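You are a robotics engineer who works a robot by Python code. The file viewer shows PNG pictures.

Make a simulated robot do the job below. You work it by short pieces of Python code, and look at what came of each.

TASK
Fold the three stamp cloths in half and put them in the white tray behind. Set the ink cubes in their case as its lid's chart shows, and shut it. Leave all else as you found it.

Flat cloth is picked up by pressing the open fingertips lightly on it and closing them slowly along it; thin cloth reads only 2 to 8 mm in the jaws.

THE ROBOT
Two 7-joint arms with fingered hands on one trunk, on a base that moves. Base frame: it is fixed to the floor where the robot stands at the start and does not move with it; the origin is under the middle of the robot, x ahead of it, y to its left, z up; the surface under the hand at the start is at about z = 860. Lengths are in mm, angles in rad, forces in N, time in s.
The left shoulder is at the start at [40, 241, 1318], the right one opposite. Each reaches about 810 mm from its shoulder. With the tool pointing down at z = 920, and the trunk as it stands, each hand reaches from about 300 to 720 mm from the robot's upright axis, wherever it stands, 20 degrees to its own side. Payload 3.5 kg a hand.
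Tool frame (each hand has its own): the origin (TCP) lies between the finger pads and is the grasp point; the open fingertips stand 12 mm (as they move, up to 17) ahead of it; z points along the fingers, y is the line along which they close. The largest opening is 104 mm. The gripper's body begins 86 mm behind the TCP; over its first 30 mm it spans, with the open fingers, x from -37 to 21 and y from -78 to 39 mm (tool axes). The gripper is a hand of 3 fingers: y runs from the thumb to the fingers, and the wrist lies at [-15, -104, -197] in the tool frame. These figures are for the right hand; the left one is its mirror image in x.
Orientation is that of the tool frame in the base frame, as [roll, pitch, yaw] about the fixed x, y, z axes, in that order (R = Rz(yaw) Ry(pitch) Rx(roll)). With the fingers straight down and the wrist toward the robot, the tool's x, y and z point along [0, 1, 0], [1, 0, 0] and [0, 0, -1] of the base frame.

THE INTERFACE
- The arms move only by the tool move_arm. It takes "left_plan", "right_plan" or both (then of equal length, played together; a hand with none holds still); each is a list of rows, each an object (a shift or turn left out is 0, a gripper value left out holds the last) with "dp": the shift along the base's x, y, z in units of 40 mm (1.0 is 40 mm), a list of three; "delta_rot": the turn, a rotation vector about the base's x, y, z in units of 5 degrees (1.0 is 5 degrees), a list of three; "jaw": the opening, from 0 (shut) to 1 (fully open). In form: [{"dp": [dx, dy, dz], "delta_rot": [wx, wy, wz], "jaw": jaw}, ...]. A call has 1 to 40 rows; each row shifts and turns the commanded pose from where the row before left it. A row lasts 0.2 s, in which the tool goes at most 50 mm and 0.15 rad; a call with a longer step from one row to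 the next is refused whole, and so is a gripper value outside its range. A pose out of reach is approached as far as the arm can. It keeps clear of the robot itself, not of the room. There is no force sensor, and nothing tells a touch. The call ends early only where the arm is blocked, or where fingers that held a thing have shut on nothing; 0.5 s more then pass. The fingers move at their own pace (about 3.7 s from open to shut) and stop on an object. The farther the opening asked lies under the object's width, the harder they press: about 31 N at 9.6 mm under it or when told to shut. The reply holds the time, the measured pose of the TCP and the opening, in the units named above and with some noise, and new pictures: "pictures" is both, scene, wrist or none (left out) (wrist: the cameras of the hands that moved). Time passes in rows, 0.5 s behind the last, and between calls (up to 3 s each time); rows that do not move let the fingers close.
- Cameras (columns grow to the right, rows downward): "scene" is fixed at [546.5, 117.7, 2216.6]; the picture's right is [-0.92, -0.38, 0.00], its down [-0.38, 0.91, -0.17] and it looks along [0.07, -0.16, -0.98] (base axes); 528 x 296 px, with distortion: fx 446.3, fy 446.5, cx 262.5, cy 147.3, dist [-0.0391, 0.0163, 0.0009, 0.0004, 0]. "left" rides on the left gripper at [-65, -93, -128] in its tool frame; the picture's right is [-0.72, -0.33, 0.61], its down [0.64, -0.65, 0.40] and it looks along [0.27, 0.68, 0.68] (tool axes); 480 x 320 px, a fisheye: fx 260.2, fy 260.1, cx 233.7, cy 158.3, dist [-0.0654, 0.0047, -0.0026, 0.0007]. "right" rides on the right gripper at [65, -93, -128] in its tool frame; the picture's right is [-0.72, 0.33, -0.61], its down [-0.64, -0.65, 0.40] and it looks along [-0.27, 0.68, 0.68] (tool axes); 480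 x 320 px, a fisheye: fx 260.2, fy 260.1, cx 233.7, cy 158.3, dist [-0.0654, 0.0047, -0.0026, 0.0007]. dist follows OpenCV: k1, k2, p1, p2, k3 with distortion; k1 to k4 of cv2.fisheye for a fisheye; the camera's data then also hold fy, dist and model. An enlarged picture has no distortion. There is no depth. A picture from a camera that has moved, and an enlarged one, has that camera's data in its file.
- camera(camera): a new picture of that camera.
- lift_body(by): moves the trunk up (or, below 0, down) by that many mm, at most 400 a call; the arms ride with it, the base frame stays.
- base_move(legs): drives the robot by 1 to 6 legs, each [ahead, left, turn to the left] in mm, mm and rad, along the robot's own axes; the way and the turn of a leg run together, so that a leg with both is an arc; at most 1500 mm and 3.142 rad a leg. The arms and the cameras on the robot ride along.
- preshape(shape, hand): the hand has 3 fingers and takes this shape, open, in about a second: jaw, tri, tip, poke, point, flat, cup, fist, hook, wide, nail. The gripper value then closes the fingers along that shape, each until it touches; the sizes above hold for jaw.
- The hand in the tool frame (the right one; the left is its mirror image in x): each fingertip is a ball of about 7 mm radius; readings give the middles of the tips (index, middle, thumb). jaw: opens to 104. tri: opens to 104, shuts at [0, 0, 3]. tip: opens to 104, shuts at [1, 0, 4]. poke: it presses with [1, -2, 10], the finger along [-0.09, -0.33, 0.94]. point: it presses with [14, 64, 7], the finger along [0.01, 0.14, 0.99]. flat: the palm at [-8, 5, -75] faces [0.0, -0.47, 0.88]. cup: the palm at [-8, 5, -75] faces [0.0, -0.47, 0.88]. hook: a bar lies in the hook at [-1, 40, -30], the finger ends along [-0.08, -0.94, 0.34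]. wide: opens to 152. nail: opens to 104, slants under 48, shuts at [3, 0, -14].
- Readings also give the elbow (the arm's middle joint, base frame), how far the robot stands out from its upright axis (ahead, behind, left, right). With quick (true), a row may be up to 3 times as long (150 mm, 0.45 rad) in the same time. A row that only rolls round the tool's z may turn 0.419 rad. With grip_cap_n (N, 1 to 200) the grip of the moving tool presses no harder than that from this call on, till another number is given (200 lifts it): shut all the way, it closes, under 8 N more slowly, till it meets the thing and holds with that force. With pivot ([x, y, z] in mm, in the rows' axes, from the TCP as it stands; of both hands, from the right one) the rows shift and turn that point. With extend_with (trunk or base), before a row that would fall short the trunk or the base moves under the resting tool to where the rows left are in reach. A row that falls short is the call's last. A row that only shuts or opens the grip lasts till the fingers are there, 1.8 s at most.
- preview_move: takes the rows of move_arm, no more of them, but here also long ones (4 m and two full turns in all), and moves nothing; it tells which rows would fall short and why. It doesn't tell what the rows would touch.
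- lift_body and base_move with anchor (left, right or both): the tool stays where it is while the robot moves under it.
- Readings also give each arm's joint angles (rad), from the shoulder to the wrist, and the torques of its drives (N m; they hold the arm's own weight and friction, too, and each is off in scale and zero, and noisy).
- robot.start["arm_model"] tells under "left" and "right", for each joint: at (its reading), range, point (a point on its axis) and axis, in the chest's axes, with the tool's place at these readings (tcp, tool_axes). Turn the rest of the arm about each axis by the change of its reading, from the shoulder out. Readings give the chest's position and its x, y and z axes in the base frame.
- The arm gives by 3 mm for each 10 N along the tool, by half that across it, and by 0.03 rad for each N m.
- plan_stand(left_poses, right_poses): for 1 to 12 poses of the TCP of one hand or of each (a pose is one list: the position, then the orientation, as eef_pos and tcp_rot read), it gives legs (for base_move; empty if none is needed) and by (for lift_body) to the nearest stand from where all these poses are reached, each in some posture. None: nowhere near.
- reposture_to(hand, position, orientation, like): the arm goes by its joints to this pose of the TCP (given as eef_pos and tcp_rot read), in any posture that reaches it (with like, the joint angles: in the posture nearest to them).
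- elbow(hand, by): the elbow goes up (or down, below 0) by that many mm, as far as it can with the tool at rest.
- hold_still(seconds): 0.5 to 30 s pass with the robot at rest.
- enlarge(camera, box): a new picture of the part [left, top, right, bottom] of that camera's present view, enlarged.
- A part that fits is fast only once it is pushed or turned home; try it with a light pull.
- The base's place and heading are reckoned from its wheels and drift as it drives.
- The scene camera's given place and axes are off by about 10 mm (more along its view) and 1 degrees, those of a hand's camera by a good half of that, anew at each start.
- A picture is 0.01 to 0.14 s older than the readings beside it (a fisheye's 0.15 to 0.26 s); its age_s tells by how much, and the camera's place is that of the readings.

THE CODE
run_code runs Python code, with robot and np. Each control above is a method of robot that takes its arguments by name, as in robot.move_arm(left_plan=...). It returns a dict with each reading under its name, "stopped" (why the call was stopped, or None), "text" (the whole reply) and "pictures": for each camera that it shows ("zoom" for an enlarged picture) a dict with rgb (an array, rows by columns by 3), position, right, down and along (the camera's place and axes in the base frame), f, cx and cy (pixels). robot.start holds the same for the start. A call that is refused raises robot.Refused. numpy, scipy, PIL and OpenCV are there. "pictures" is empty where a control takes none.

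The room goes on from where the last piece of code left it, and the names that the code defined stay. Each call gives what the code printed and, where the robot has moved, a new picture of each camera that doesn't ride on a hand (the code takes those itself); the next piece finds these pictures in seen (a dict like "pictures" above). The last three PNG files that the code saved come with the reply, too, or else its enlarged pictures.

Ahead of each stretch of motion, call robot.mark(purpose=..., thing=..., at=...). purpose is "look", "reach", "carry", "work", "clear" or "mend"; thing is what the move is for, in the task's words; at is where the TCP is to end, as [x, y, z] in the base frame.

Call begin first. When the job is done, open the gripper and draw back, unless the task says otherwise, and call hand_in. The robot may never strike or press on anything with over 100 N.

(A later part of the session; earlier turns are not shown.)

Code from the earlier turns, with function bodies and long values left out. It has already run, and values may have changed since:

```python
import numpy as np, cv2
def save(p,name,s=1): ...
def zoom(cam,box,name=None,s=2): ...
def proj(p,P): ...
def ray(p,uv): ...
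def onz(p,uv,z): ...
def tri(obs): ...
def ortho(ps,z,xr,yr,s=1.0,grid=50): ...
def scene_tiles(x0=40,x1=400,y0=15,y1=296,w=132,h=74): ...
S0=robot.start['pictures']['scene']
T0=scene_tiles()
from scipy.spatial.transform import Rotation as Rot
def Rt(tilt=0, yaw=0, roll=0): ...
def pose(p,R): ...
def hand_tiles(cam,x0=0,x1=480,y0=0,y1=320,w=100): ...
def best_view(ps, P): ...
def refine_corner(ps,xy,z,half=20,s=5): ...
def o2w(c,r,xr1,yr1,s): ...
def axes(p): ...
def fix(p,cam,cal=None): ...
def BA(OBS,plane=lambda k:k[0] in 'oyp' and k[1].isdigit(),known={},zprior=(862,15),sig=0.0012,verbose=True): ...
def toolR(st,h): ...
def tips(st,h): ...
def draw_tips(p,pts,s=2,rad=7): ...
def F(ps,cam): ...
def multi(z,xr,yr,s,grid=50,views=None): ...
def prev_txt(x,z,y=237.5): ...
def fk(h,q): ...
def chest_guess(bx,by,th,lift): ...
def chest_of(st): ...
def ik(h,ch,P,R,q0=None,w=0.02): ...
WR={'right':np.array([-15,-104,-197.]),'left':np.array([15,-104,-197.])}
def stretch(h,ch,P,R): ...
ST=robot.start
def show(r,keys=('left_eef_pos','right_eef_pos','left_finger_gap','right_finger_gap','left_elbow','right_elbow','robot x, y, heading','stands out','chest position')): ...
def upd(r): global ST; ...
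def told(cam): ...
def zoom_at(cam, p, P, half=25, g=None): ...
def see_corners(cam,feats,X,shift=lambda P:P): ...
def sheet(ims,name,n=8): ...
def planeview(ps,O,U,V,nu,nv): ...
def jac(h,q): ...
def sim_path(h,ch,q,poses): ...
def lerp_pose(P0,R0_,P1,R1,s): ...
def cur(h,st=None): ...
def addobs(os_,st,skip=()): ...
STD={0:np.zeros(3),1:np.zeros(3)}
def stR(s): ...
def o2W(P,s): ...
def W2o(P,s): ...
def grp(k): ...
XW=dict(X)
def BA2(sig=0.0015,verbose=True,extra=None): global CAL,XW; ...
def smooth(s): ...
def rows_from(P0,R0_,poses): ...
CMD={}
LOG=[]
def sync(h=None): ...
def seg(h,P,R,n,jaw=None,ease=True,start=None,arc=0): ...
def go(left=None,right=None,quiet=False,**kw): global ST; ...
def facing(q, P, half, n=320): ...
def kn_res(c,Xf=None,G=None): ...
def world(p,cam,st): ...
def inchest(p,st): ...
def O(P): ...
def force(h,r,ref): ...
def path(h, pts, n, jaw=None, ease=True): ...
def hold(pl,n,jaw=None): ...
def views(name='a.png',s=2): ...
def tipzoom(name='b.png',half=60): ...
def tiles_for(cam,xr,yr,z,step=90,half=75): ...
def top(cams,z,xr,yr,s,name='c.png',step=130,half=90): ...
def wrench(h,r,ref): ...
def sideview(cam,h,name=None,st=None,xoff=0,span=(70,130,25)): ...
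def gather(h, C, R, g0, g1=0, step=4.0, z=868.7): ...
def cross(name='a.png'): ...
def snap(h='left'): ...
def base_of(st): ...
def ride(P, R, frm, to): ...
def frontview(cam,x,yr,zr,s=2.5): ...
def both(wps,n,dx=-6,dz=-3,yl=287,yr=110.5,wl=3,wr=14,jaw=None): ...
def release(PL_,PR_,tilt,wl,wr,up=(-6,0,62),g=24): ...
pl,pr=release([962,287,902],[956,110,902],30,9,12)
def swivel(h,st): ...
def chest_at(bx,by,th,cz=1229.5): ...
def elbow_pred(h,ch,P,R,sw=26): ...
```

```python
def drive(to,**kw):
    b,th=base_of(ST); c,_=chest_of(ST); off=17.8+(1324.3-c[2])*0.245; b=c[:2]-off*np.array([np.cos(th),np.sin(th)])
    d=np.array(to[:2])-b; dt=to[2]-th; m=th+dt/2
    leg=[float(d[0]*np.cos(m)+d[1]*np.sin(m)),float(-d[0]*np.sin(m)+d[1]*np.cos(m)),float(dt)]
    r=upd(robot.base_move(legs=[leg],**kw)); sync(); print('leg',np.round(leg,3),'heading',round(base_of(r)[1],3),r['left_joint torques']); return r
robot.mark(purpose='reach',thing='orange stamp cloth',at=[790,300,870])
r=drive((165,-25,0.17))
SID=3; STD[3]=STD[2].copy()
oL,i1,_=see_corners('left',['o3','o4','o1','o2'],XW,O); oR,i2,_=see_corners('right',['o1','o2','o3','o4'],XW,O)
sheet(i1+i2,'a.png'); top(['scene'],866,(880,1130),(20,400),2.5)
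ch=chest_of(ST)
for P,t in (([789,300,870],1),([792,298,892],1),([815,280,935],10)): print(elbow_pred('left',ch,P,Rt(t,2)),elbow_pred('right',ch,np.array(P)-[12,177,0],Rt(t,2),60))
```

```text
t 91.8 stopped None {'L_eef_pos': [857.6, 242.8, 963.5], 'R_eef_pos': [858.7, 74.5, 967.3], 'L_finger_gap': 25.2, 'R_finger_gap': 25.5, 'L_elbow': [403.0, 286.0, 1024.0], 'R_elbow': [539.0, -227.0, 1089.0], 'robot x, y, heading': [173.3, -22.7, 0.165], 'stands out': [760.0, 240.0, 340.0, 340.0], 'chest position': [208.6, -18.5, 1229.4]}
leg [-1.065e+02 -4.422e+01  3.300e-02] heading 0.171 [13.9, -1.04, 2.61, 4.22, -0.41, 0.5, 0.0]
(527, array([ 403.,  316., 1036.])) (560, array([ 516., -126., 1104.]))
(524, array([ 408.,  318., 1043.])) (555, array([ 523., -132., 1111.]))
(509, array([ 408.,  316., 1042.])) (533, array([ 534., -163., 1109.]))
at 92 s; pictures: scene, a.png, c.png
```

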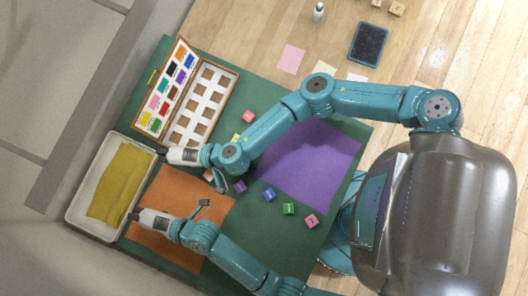

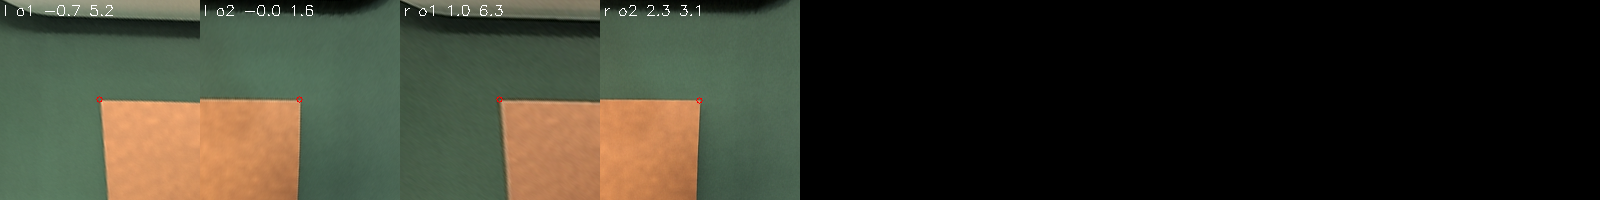

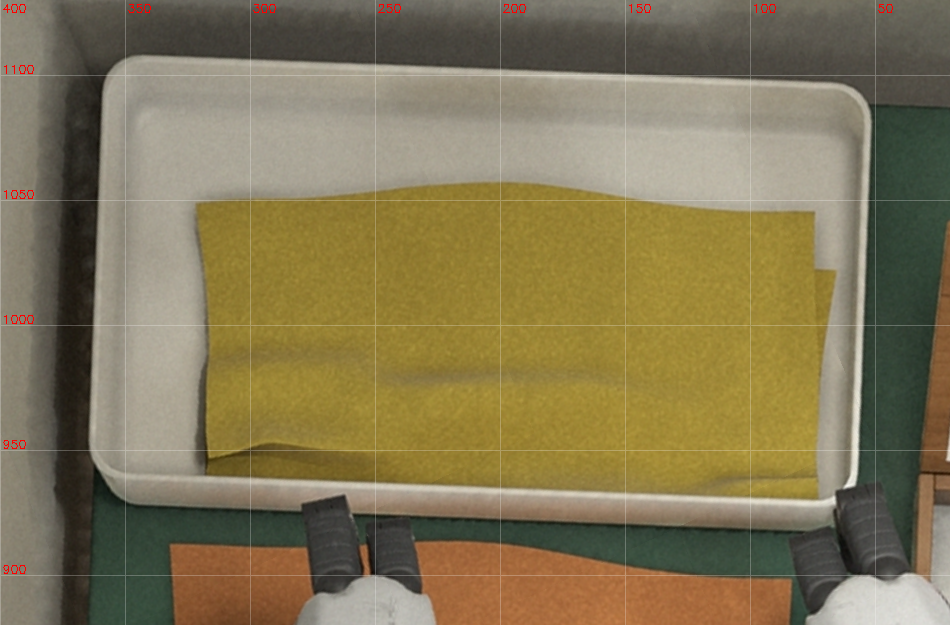

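```python
STD[3]=STD[1]+[-0.5,-3.5,0]
CL=O([789.5,299,868.7]); CR=O([777,122,868.7])
robot.mark(purpose='reach',thing='orange stamp cloth',at=[float(v) for v in CL])
pl=path('left',[(O([812,280,930]),Rt(10,3)),(CL+[0,0,20],Rt(1,0))],11,56); pr=path('right',[(O([805,105,932]),Rt(10,6)),(CR+[0,0,20],Rt(1,1))],11,56)
r=go(pl,pr); print(r['left_fingertips'],r['right_fingertips']); REF=r
top(['left','right'],861,(630,940),(60,380),2)
```

```text
left pos [790.0, 304.5, 887.8] err [ 0.3 -0.2 -0.9] [0.1 0.2 0.2] gap 53.8 elbow [405.0, 340.0, 1052.0] tq [14.79, 1.35, 3.42, 3.98, -0.19, 0.38, 0.02]
right pos [778.2, 127.9, 888.4] err [ 0.5  0.3 -0.3] [-0.2 -0.1 -0.2] gap 54.9 elbow [527.0, -124.0, 1129.0] tq [15.38, -2.28, 2.7, 2.43, -0.42, 0.11, -0.04]
t 94.5 out [740.0, 240.0, 390.0, 300.0] chest [209.4, -18.3, 1228.7]
[[-6.2, 34.8, 4.4], [11.0, 34.7, 4.3], [-0.5, -36.5, 3.0]] [[6.4, 34.7, 3.6], [-11.1, 34.9, 4.8], [-0.3, -35.2, 3.9]]
at 94 s; pictures: scene, c.png
```

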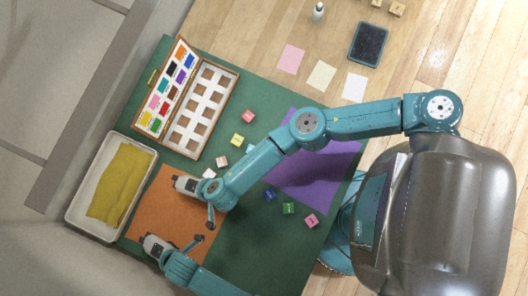

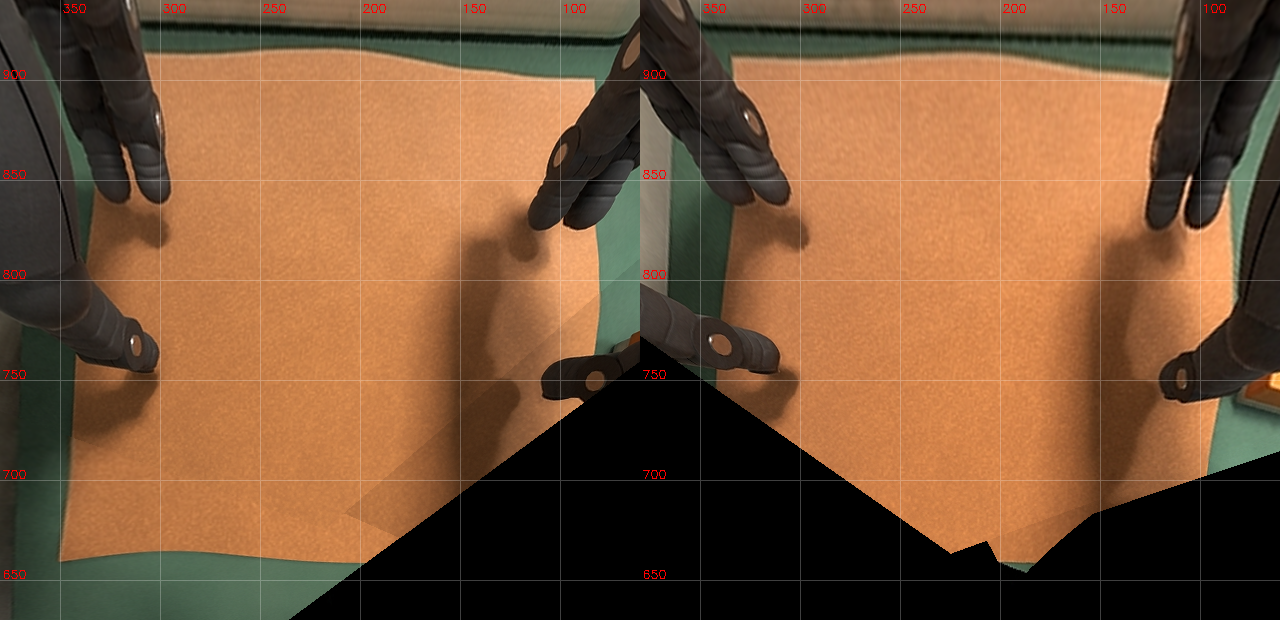

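```python
print(swivel('left',ST))
robot.mark(purpose='reach',thing='orange stamp cloth',at=[float(v) for v in CL])
r=upd(robot.elbow(hand='left',by=-20)); print(swivel('left',ST),r['left_joint torques'],r['left_tcp_rot']); REF=r
```

```text
(524, 128, 36)
t 95.2 stopped None {'L_eef_pos': [789.8, 303.8, 888.0], 'R_eef_pos': [778.3, 127.5, 888.8], 'L_finger_gap': 53.8, 'R_finger_gap': 54.9, 'L_elbow': [406.0, 313.0, 1038.0], 'R_elbow': [527.0, -124.0, 1130.0], 'robot x, y, heading': [173.0, -22.9, 0.165], 'stands out': [740.0, 240.0, 360.0, 300.0], 'chest position': [209.1, -18.6, 1229.3]}
(524, 127, 22) [14.17, 0.76, 2.58, 3.99, -0.14, 0.41, -0.06] [3.128, 0.0, 1.574]
at 95 s; pictures: scene
```

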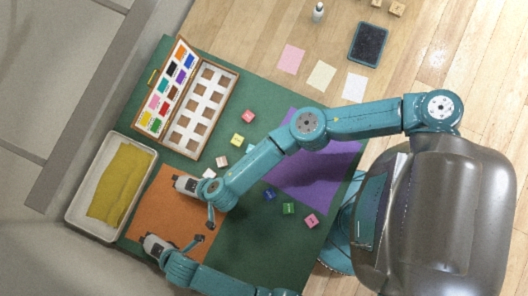

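```python
def gather2(C,yaw,t0,t1,g0,gs,back=0.3,z0=868.7,z1=868.0):
    out=[]; u=np.array([np.cos(np.radians(yaw)),np.sin(np.radians(yaw)),0])
    for g in gs:
        f=(g0-g)/g0; P=np.array([C[0],C[1],z0+(z1-z0)*f])-u*(g0-g)*back; out.append((P,Rt(t0+(t1-t0)*f,yaw),float(g)))
    return out
robot.mark(purpose='work',thing='orange stamp cloth',at=[float(v) for v in CL-[17,0,0]])
gs=[56,52,48,44,40,36,32]
pl=seg('left',CL,Rt(1.5,0),4)+gather2(CL,0,1.5,3.5,56,gs); pr=seg('right',CR,Rt(1.1,1),4)+gather2(CR,1,1.1,3.1,56,gs)
r=go(pl,pr); print(r['left_fingertips'],r['right_fingertips'])
save(np.hstack([snap('left'),snap('right')]),'a.png'); top(['scene','left','right'],861,(630,940),(60,380),1.9)
```

```text
left pos [783.0, 304.2, 871.5] err [ 0.5 -0.5  3.1] [0.1 0.1 0.1] gap 28.6 elbow [394.0, 320.0, 1028.0] tq [10.82, 1.63, 1.8, 2.8, -0.2, 0.12, -0.08]
right pos [772.7, 127.8, 872.3] err [2.2 0.3 3.9] [ 0.  -0.1  0.1] gap 30.7 elbow [524.0, -126.0, 1119.0] tq [8.91, -3.98, 1.69, 2.02, 0.95, -0.54, -0.27]
t 97.9 out [720.0, 240.0, 370.0, 300.0] chest [208.3, -18.8, 1228.9]
[[-5.5, 20.6, 3.4], [11.2, 22.3, 3.8], [-1.2, -16.0, 2.0]] [[6.7, 23.0, 4.5], [-10.9, 23.8, 4.0], [-0.1, -18.4, 2.4]]
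at 98 s; pictures: scene, a.png, c.png
```

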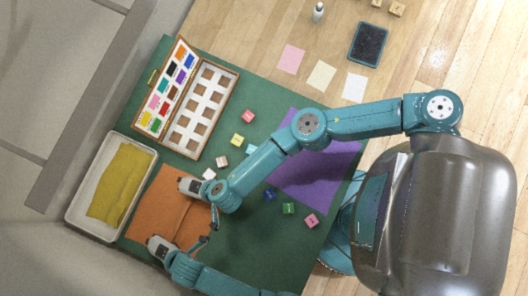

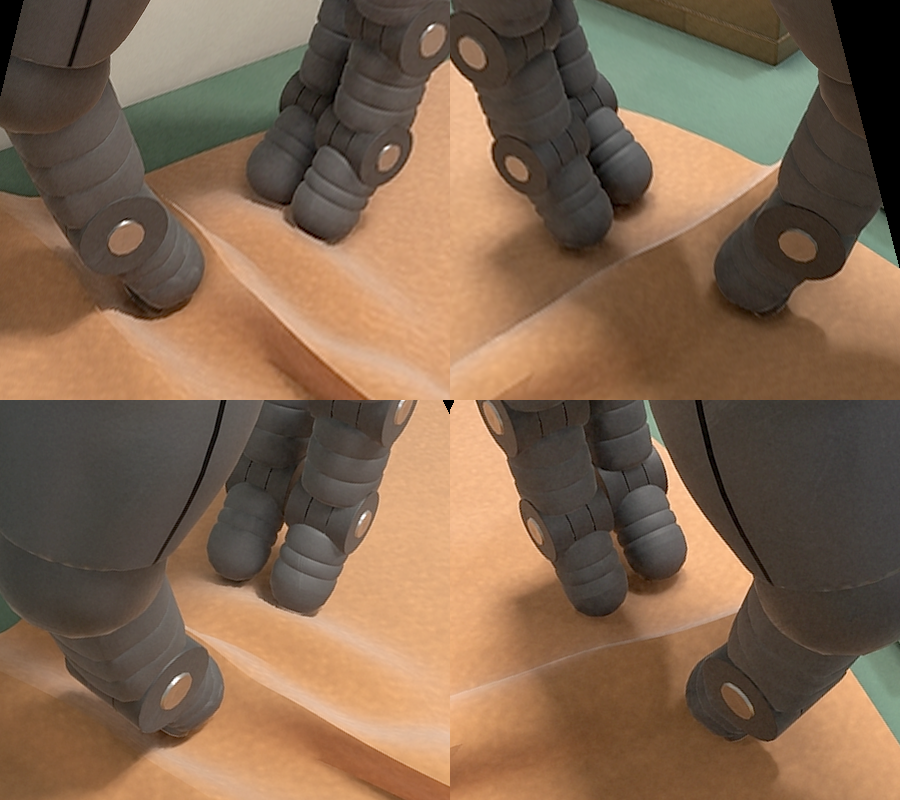

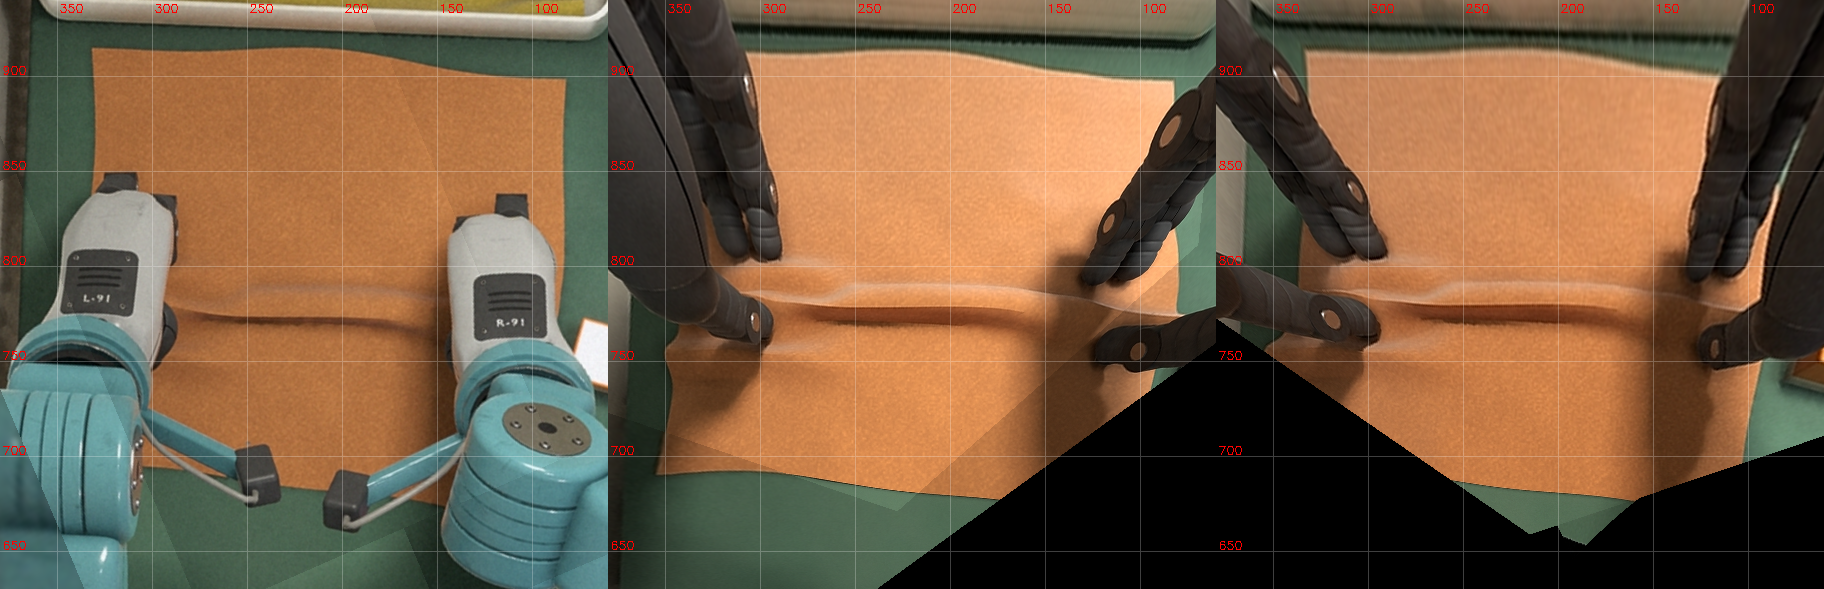

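```python
robot.mark(purpose='mend',thing='orange stamp cloth',at=[float(v) for v in CL+[11,0,0]])
def redo(h,C,yaw,t,back,C2,g):
    P0,R_=CMD[h]; pl=seg(h,P0+[-back,0,0.5],Rt(t+1.5,yaw),6)
    pl+=seg(h,P0+[-back+2,0,16],Rt(t,yaw),3,start=pl[-1][:2])
    pl+=seg(h,np.array([C2[0],C2[1],886]),Rt(t,yaw),5,g,start=pl[-1][:2]); return pl
CL2=CL+[11,0,0]; CR2=CR+[11,0,0]
r=go(redo('left',CL,0,1.5,27,CL2,51),redo('right',CR,1,1.1,22,CR2,51)); print(r['left_fingertips'],r['right_fingertips'])
top(['scene','left','right'],861,(630,940),(60,380),1.9)
```

```text
left pos [800.9, 304.8, 885.9] err [ 0.2  0.1 -0.1] [-0.   0.1  0.1] gap 49.9 elbow [414.0, 315.0, 1048.0] tq [14.29, 0.38, 2.29, 4.29, -0.11, 0.45, -0.03]
right pos [789.0, 127.5, 885.9] err [ 0.3 -0.1 -0.1] [ 0.2 -0.  -0.2] gap 49.9 elbow [522.0, -115.0, 1130.0] tq [15.28, -2.93, 2.48, 2.48, -0.44, 0.37, -0.02]
t 101.0 out [750.0, 240.0, 360.0, 300.0] chest [209.2, -18.4, 1228.8]
[[-5.8, 32.0, 4.3], [11.2, 31.4, 4.6], [-0.7, -33.2, 3.5]] [[5.7, 32.7, 3.6], [-10.6, 32.5, 4.0], [0.2, -32.7, 2.9]]
at 101 s; pictures: scene, c.png
```

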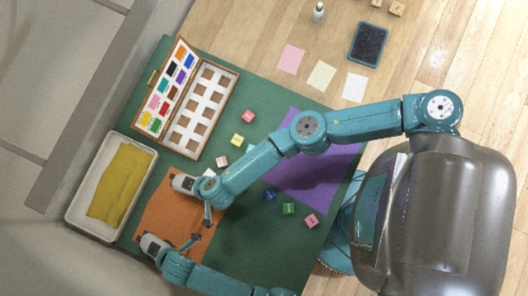

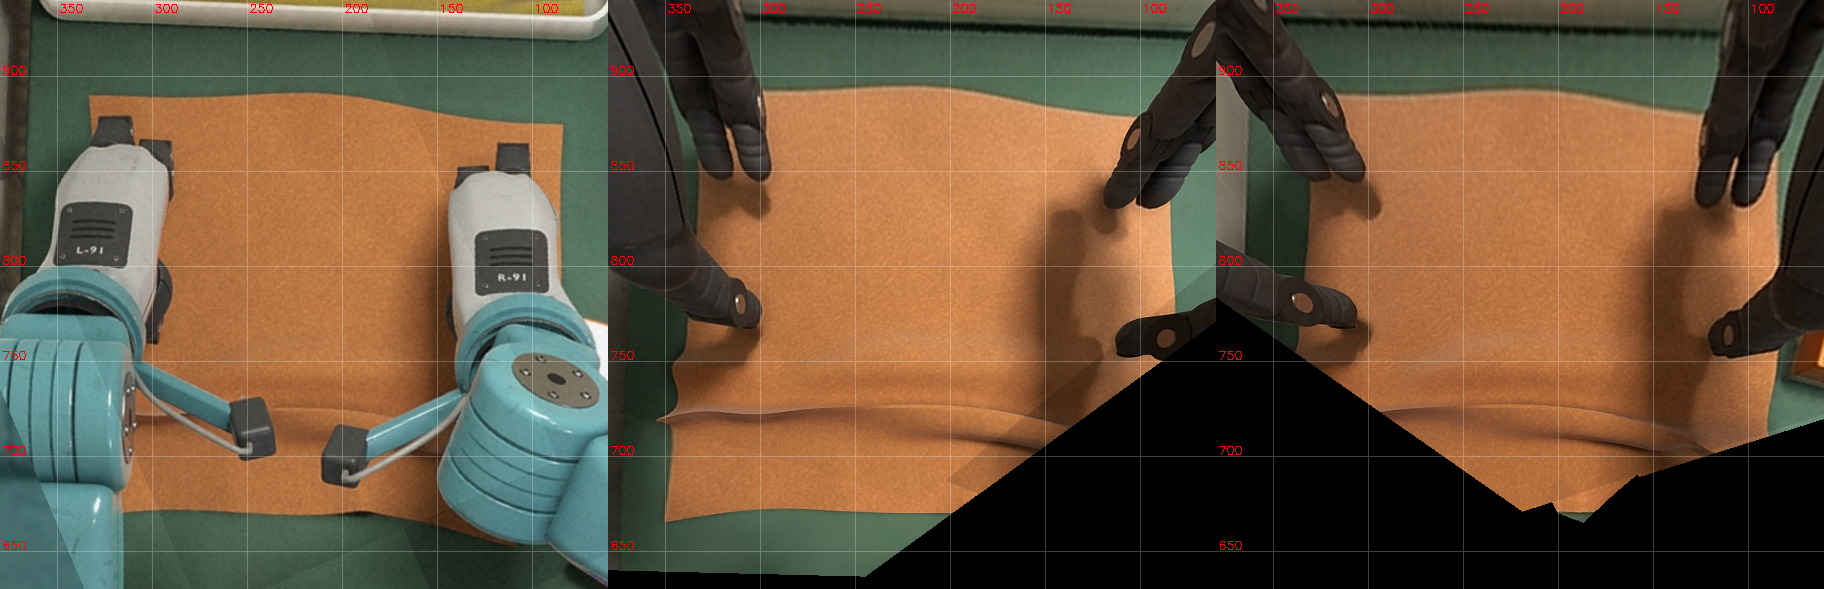

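```python
CL=O([770,300,868]); CR=O([757,122,868])
robot.mark(purpose='work',thing='orange stamp cloth',at=[float(v) for v in CL])
def pinch(h,C,yaw,t=1.2,n=6):
    pl=path(h,[(C+[0,0,14],Rt(t,yaw)),(C,Rt(t,yaw))],n)
    for g,dz in ((45,-0.3),(39,-0.7),(33,-1.1),(27,-1.5),(21,-1.8),(15,-2),(8,-2.2),(0,-2.4),(0,-2.5),(0,-2.55)):
        pl.append((C+[0,0,dz],Rt(t+(50-g)/50*1.5,yaw),g))
    return pl
r=go(pinch('left',CL,1),pinch('right',CR,1)); print(r['left_fingertips'],r['right_fingertips'])
save(np.hstack([snap('left'),snap('right')]),'a.png'); top(['scene','left','right'],861,(630,940),(60,380),1.9)
```

```text
left pos [770.6, 304.9, 872.6] err [ 0.4 -0.7  7.1] [0.1 0.2 0.1] gap 10.4 elbow [383.0, 324.0, 1019.0] tq [6.88, 1.4, 0.81, 1.12, -0.22, -0.23, -0.1]
right pos [758.5, 128.1, 871.3] err [0.8 0.5 5.8] [ 0.  -0.1  0.2] gap 4.9 elbow [526.0, -136.0, 1114.0] tq [8.32, -1.74, 1.43, 1.93, 0.64, -0.29, -0.08]
t 104.7 out [690.0, 240.0, 370.0, 300.0] chest [207.4, -19.3, 1228.9]
[[-6.5, 0.6, 3.1], [10.9, 1.4, 4.4], [-0.5, -29.2, 3.0]] [[6.9, 8.4, 2.9], [-9.2, 7.2, 1.6], [3.2, 2.1, -0.7]]
at 105 s; pictures: scene, a.png, c.png
```

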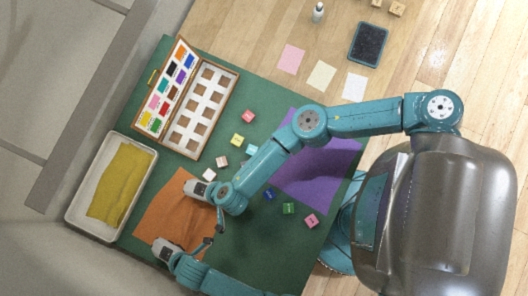

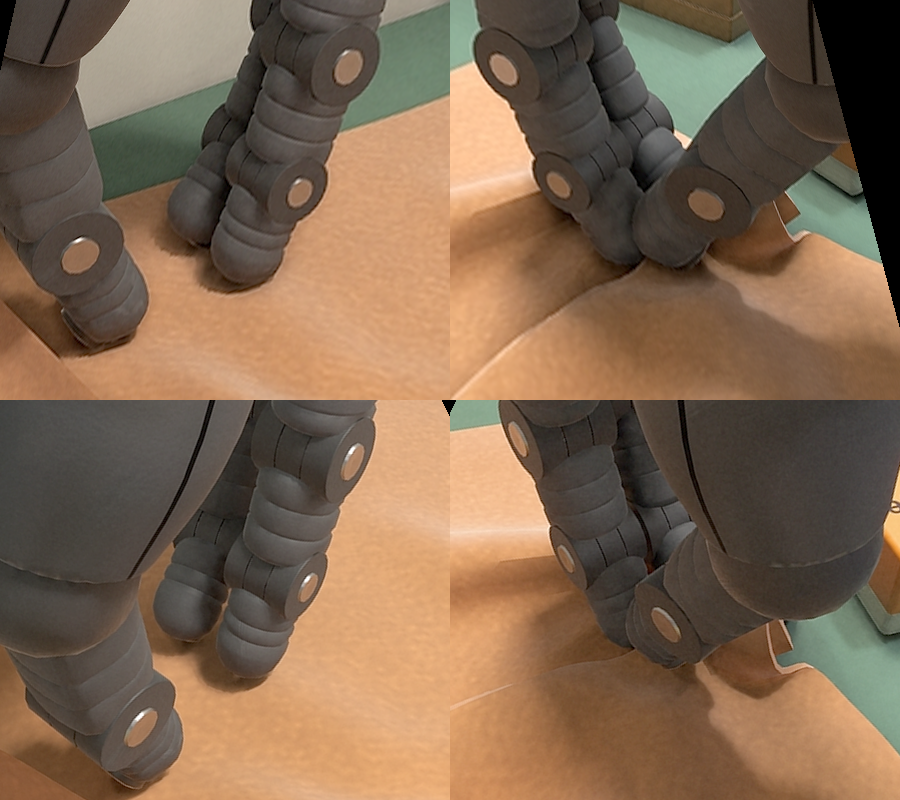

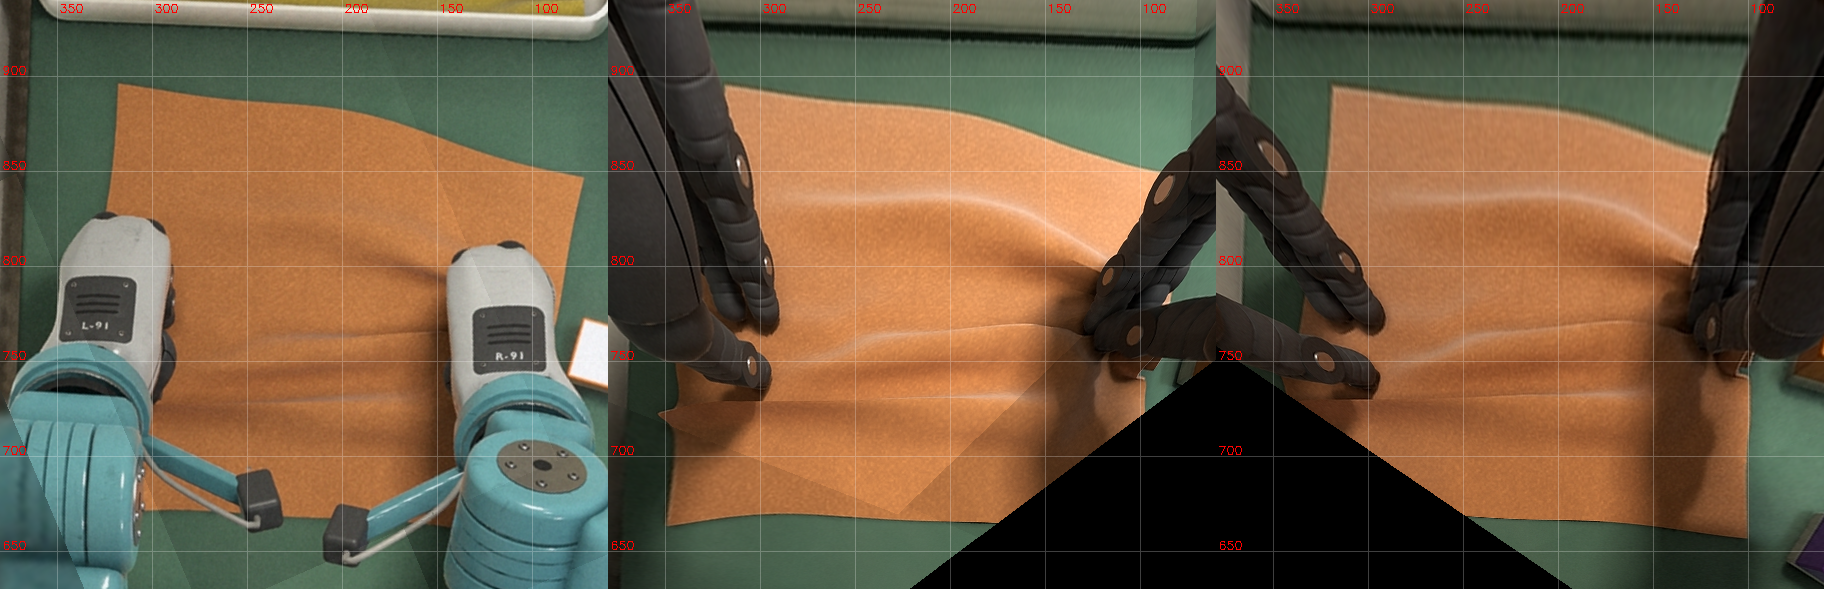

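```python
robot.mark(purpose='mend',thing='orange stamp cloth',at=[float(v) for v in CL+[2,0,18]])
pl=seg('left',CL+[0,0,14],Rt(1,1),4); pl+=seg('left',CL+[2,0,18],Rt(-0.3,1),4,52,start=pl[-1][:2]); pl+=hold(pl,1,52)
pr=seg('right',CR+[0,0,22],Rt(2,1),6); pr+=hold(pr,3)
r=go(pl,pr); print(r['left_fingertips'],r['right_fingertips'])
save(np.hstack([snap('left'),snap('right')]),'a.png'); top(['scene','left','right'],861,(630,940),(60,380),1.9)
```

```text
left pos [771.9, 305.5, 886.0] err [-0.3 -0.1  0. ] [0.2 0.  0.2] gap 51.0 elbow [394.0, 324.0, 1029.0] tq [13.6, 0.93, 2.78, 4.24, -0.13, 0.42, -0.02]
right pos [757.6, 127.6, 889.9] err [-0.1  0.  -0.1] [-0.3  0.1  0.1] gap 2.6 elbow [531.0, -141.0, 1122.0] tq [14.72, -2.73, 3.39, 2.28, -0.51, 0.13, -0.06]
t 107.0 out [720.0, 240.0, 370.0, 300.0] chest [209.1, -18.4, 1228.8]
[[-5.9, 33.3, 3.8], [11.6, 33.1, 4.0], [0.0, -34.6, 3.4]] [[7.2, 6.9, 5.1], [-11.2, 5.4, 3.8], [0.4, -5.4, 0.8]]
at 107 s; pictures: scene, a.png, c.png
```

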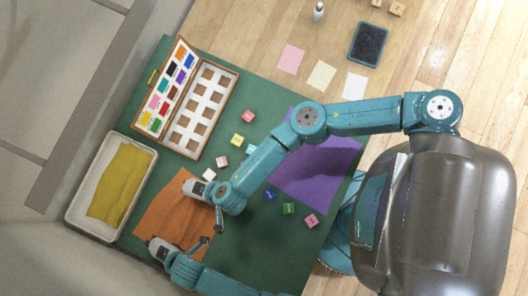

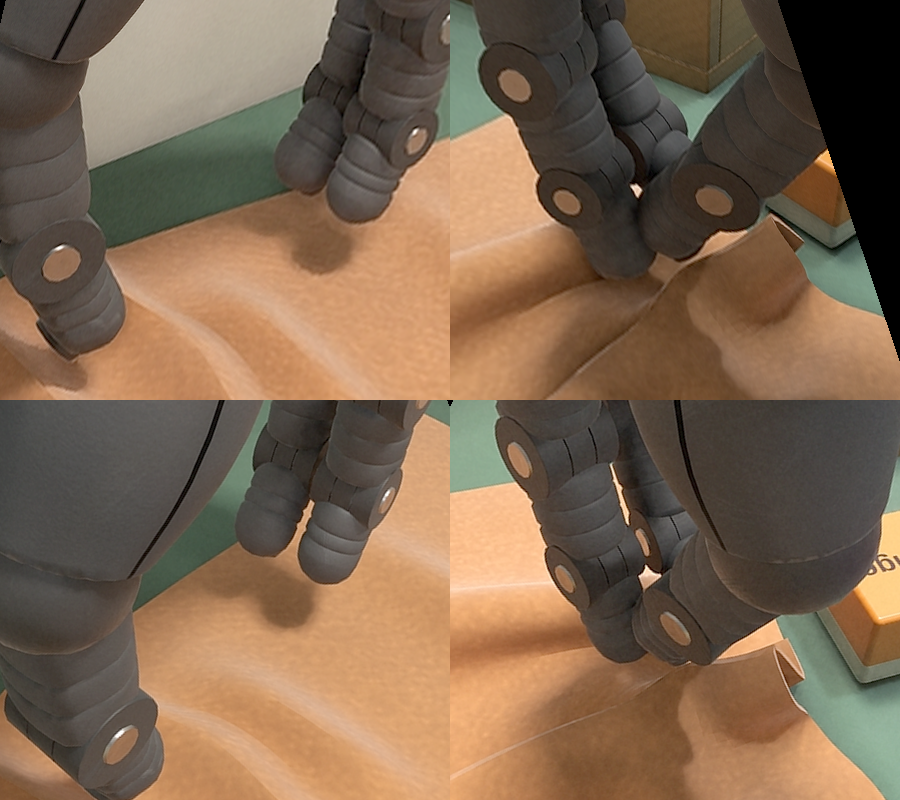

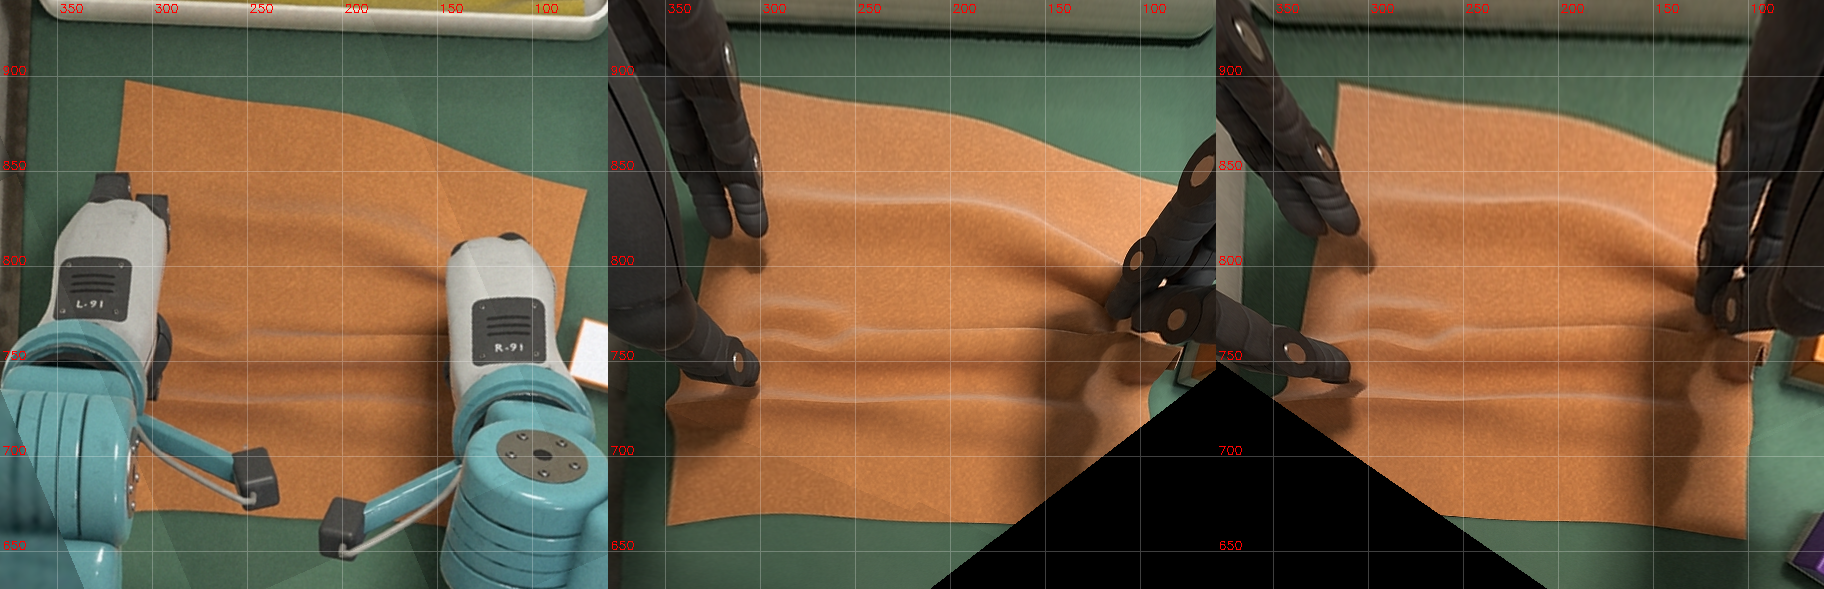

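```python
ims=[]
for c in ('left','right','scene'):
    P=O([757,100,872]) if c!='scene' else np.array([757,100,872.]); p=told(c); z=zoom_at(c,p,P,40)
    if z is None: z=zoom(c,[400,0,480,80])
    q=fix(z,c); d=P-q['position']; d/=np.linalg.norm(d); a=np.cross(d,[0,0,1.]); a/=np.linalg.norm(a); b=np.cross(d,a)
    im=planeview([q],P-40*a-40*b,a*0.125,b*0.125,640,640); ims.append(im)
save(np.hstack(ims),'a.png')
```

```text
at 107 s; pictures: a.png
```

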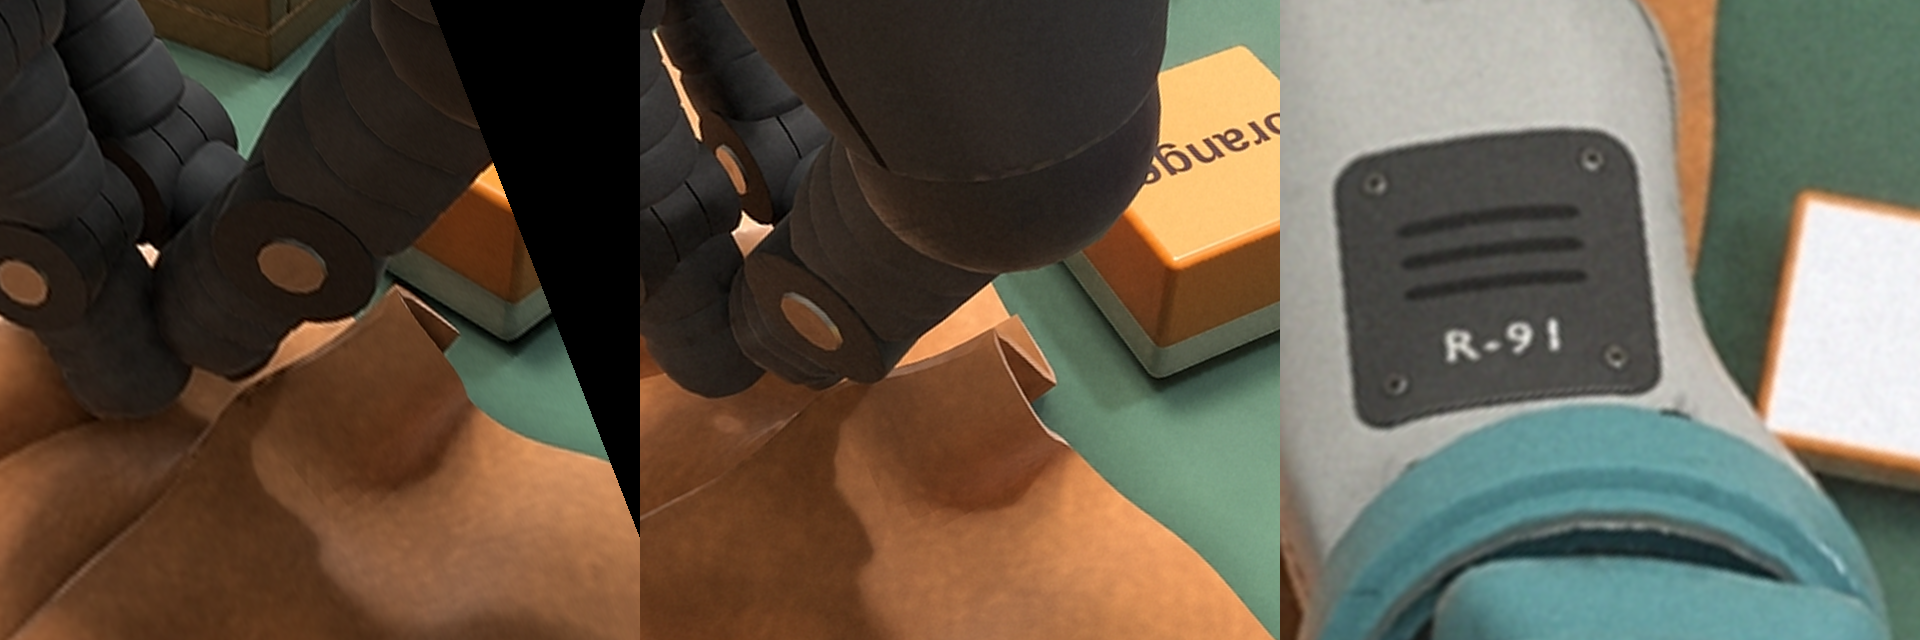

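```python
def viewray(c,P,half,n,uv):
    p=told(c); q=fix(p,c); d=P-q['position']; d/=np.linalg.norm(d); a=np.cross(d,[0,0,1.]); a/=np.linalg.norm(a); b=np.cross(d,a); s=2*half/n
    return q,proj(q,P-half*a-half*b+a*s*uv[0]+b*s*uv[1])
P=O([757,100,872])
for a,b in (((395,290),(357,335)),((470,398),(428,445)),((458,333),(415,382)),((405,287),(375,315))):
    X_,e=tri([viewray('left',P,40,640,a),viewray('right',P,40,640,b)]); print(X_.round(1),np.round(e,1))
```

```text
[743.6 113.2 888. ] [0.4 0.4]
[735.3 109.  871.7] [0.1 0.1]
[737.3 109.8 882.1] [0.1 0.1]
[745.2 108.3 885. ] [0.4 0.4]
at 107 s; pictures: none, as the robot has not moved
```

```python
robot.mark(purpose='work',thing='orange stamp cloth',at=[752,122,870])
C=np.array([773.,304,868.3]); Rl=Rt(-0.2,1)
pl=seg('left',C+[0,0,16],Rl,3,54); pl+=hold(pl,3,54); pl+=seg('left',C,Rl,4,54,start=pl[-1][:2])
pl+=gather2(C,1,-0.2,0.6,54,[50,46,42,38,34,30,26,22,18],back=0.45,z0=868.3,z1=867.5)
Cr=np.array([750.,122,872]); Rr2=Rt(0,-2)
pr=seg('right',Cr+[0,0,27],Rr2,3,30); pr+=hold(pr,3,30); pr+=seg('right',Cr,Rr2,5,30,start=pr[-1][:2])
pr+=[(Cr+[0,0,-0.4*(i+1)],Rr2,g) for i,g in enumerate([25,20,15,10,5,0,0,0])]
print(len(pl),len(pr))
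r=go(pl,pr); print(r['left_fingertips'],r['right_fingertips'])
save(np.hstack([snap('left'),snap('right')]),'a.png'); top(['scene','left','right'],861,(630,940),(60,380),1.9)
```

```text
19 19
left pos [758.3, 302.8, 870.0] err [ 1.5 -0.9  2.2] [-0.1 -0.3 -0. ] gap 16.9 elbow [377.0, 326.0, 1014.0] tq [9.77, 3.05, 2.26, 2.66, -0.34, -0.25, -0.16]
right pos [751.0, 123.2, 871.7] err [1.  1.2 2.9] [ 0.1 -0.2  0.2] gap 5.7 elbow [526.0, -138.0, 1113.0] tq [10.03, -1.95, 1.96, 1.11, 0.1, -0.72, -0.2]
t 111.3 out [690.0, 240.0, 380.0, 300.0] chest [208.4, -18.7, 1228.9]
[[-4.2, 11.6, 2.0], [10.3, 13.6, 0.4], [-0.9, -3.9, -0.9]] [[5.1, 8.4, 3.0], [-11.9, 8.0, 3.1], [0.3, -5.4, -0.4]]
at 111 s; pictures: scene, a.png, c.png
```

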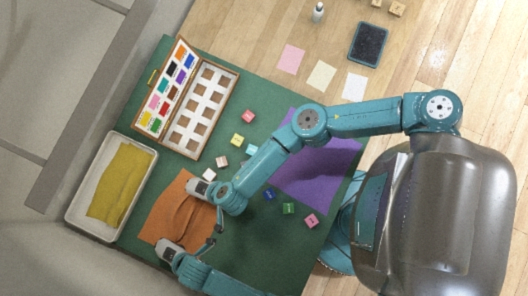

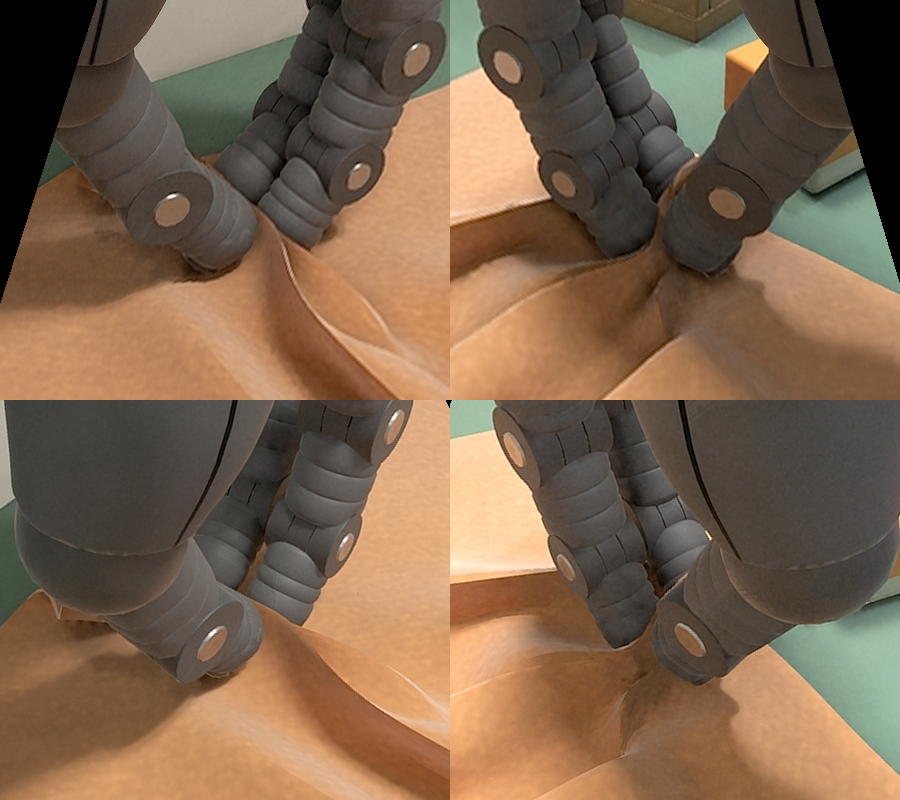

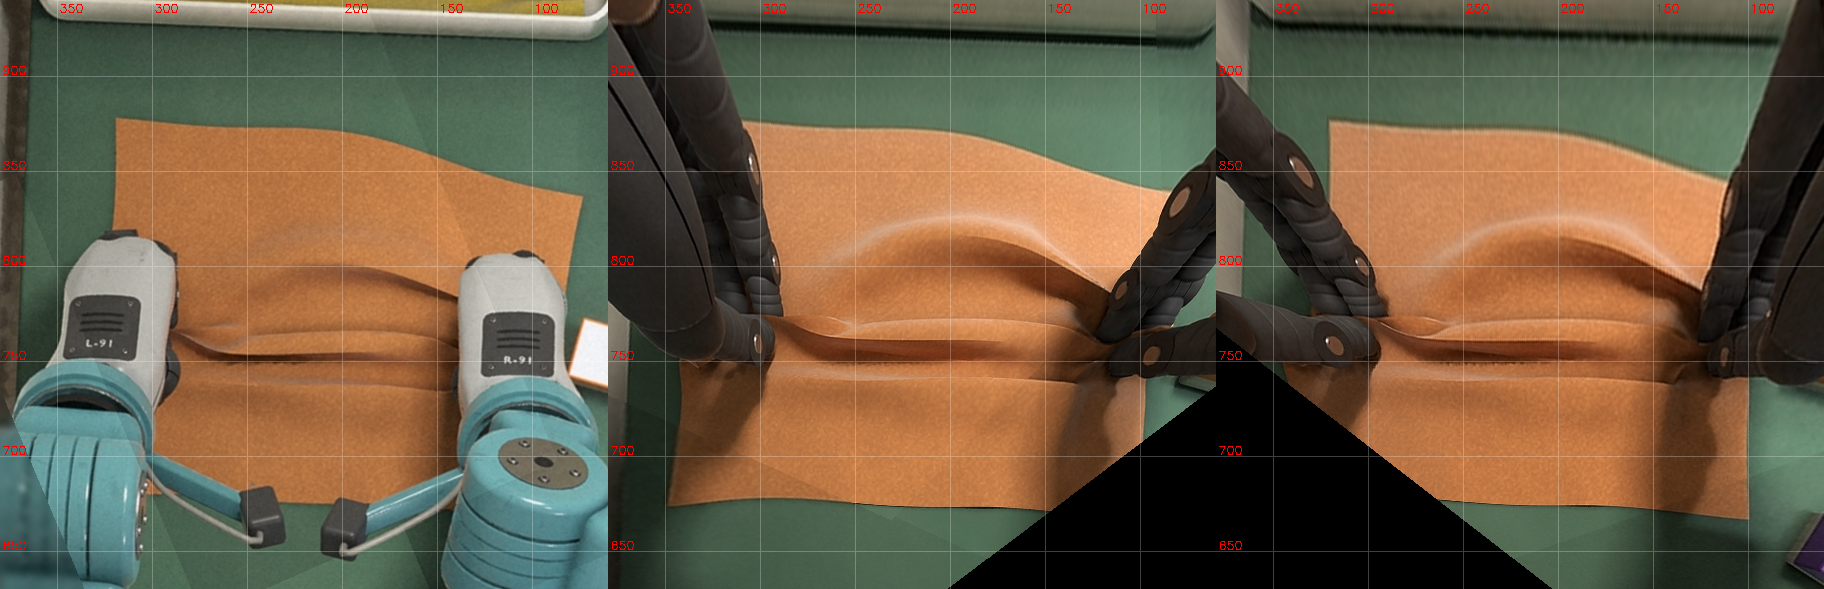

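```python
robot.mark(purpose='mend',thing='orange stamp cloth',at=[775,303,886])
Rl=Rt(-0.2,1); P=np.array([757.,303,868.8])
pl=[(P+[0.02*i,0,0],Rl,g) for i,g in enumerate([22,28,34,40,46,52,56,56])]
pl+=seg('left',P+[0,0,18],Rl,3,56,start=pl[-1][:2])
pr=seg('right',[750,122,888],Rt(0,-2),5); pr+=hold(pr,len(pl)-5)
r=go(pl,pr); print(r['left_fingertips'],r['right_fingertips'])
save(np.hstack([snap('left'),snap('right')]),'a.png'); top(['scene','left','right'],861,(630,940),(60,380),1.9)
```

```text
left pos [756.6, 303.2, 886.8] err [-0.4  0.2  0. ] [-0.   0.2  0.1] gap 54.1 elbow [382.0, 329.0, 1020.0] tq [13.79, 1.53, 2.74, 4.03, -0.12, 0.38, -0.01]
right pos [750.2, 122.4, 888.0] err [0.2 0.4 0. ] [-0.1 -0.   0.1] gap 2.9 elbow [530.0, -142.0, 1119.0] tq [14.57, -2.62, 3.23, 1.98, -0.49, 0.1, -0.04]
t 114.2 out [700.0, 240.0, 380.0, 300.0] chest [209.1, -18.4, 1228.8]
[[-5.7, 35.5, 4.1], [11.1, 34.1, 4.3], [-0.3, -36.9, 2.7]] [[7.5, 7.3, 3.2], [-9.8, 7.1, 2.9], [-0.4, -3.7, 0.7]]
at 114 s; pictures: scene, a.png, c.png
```

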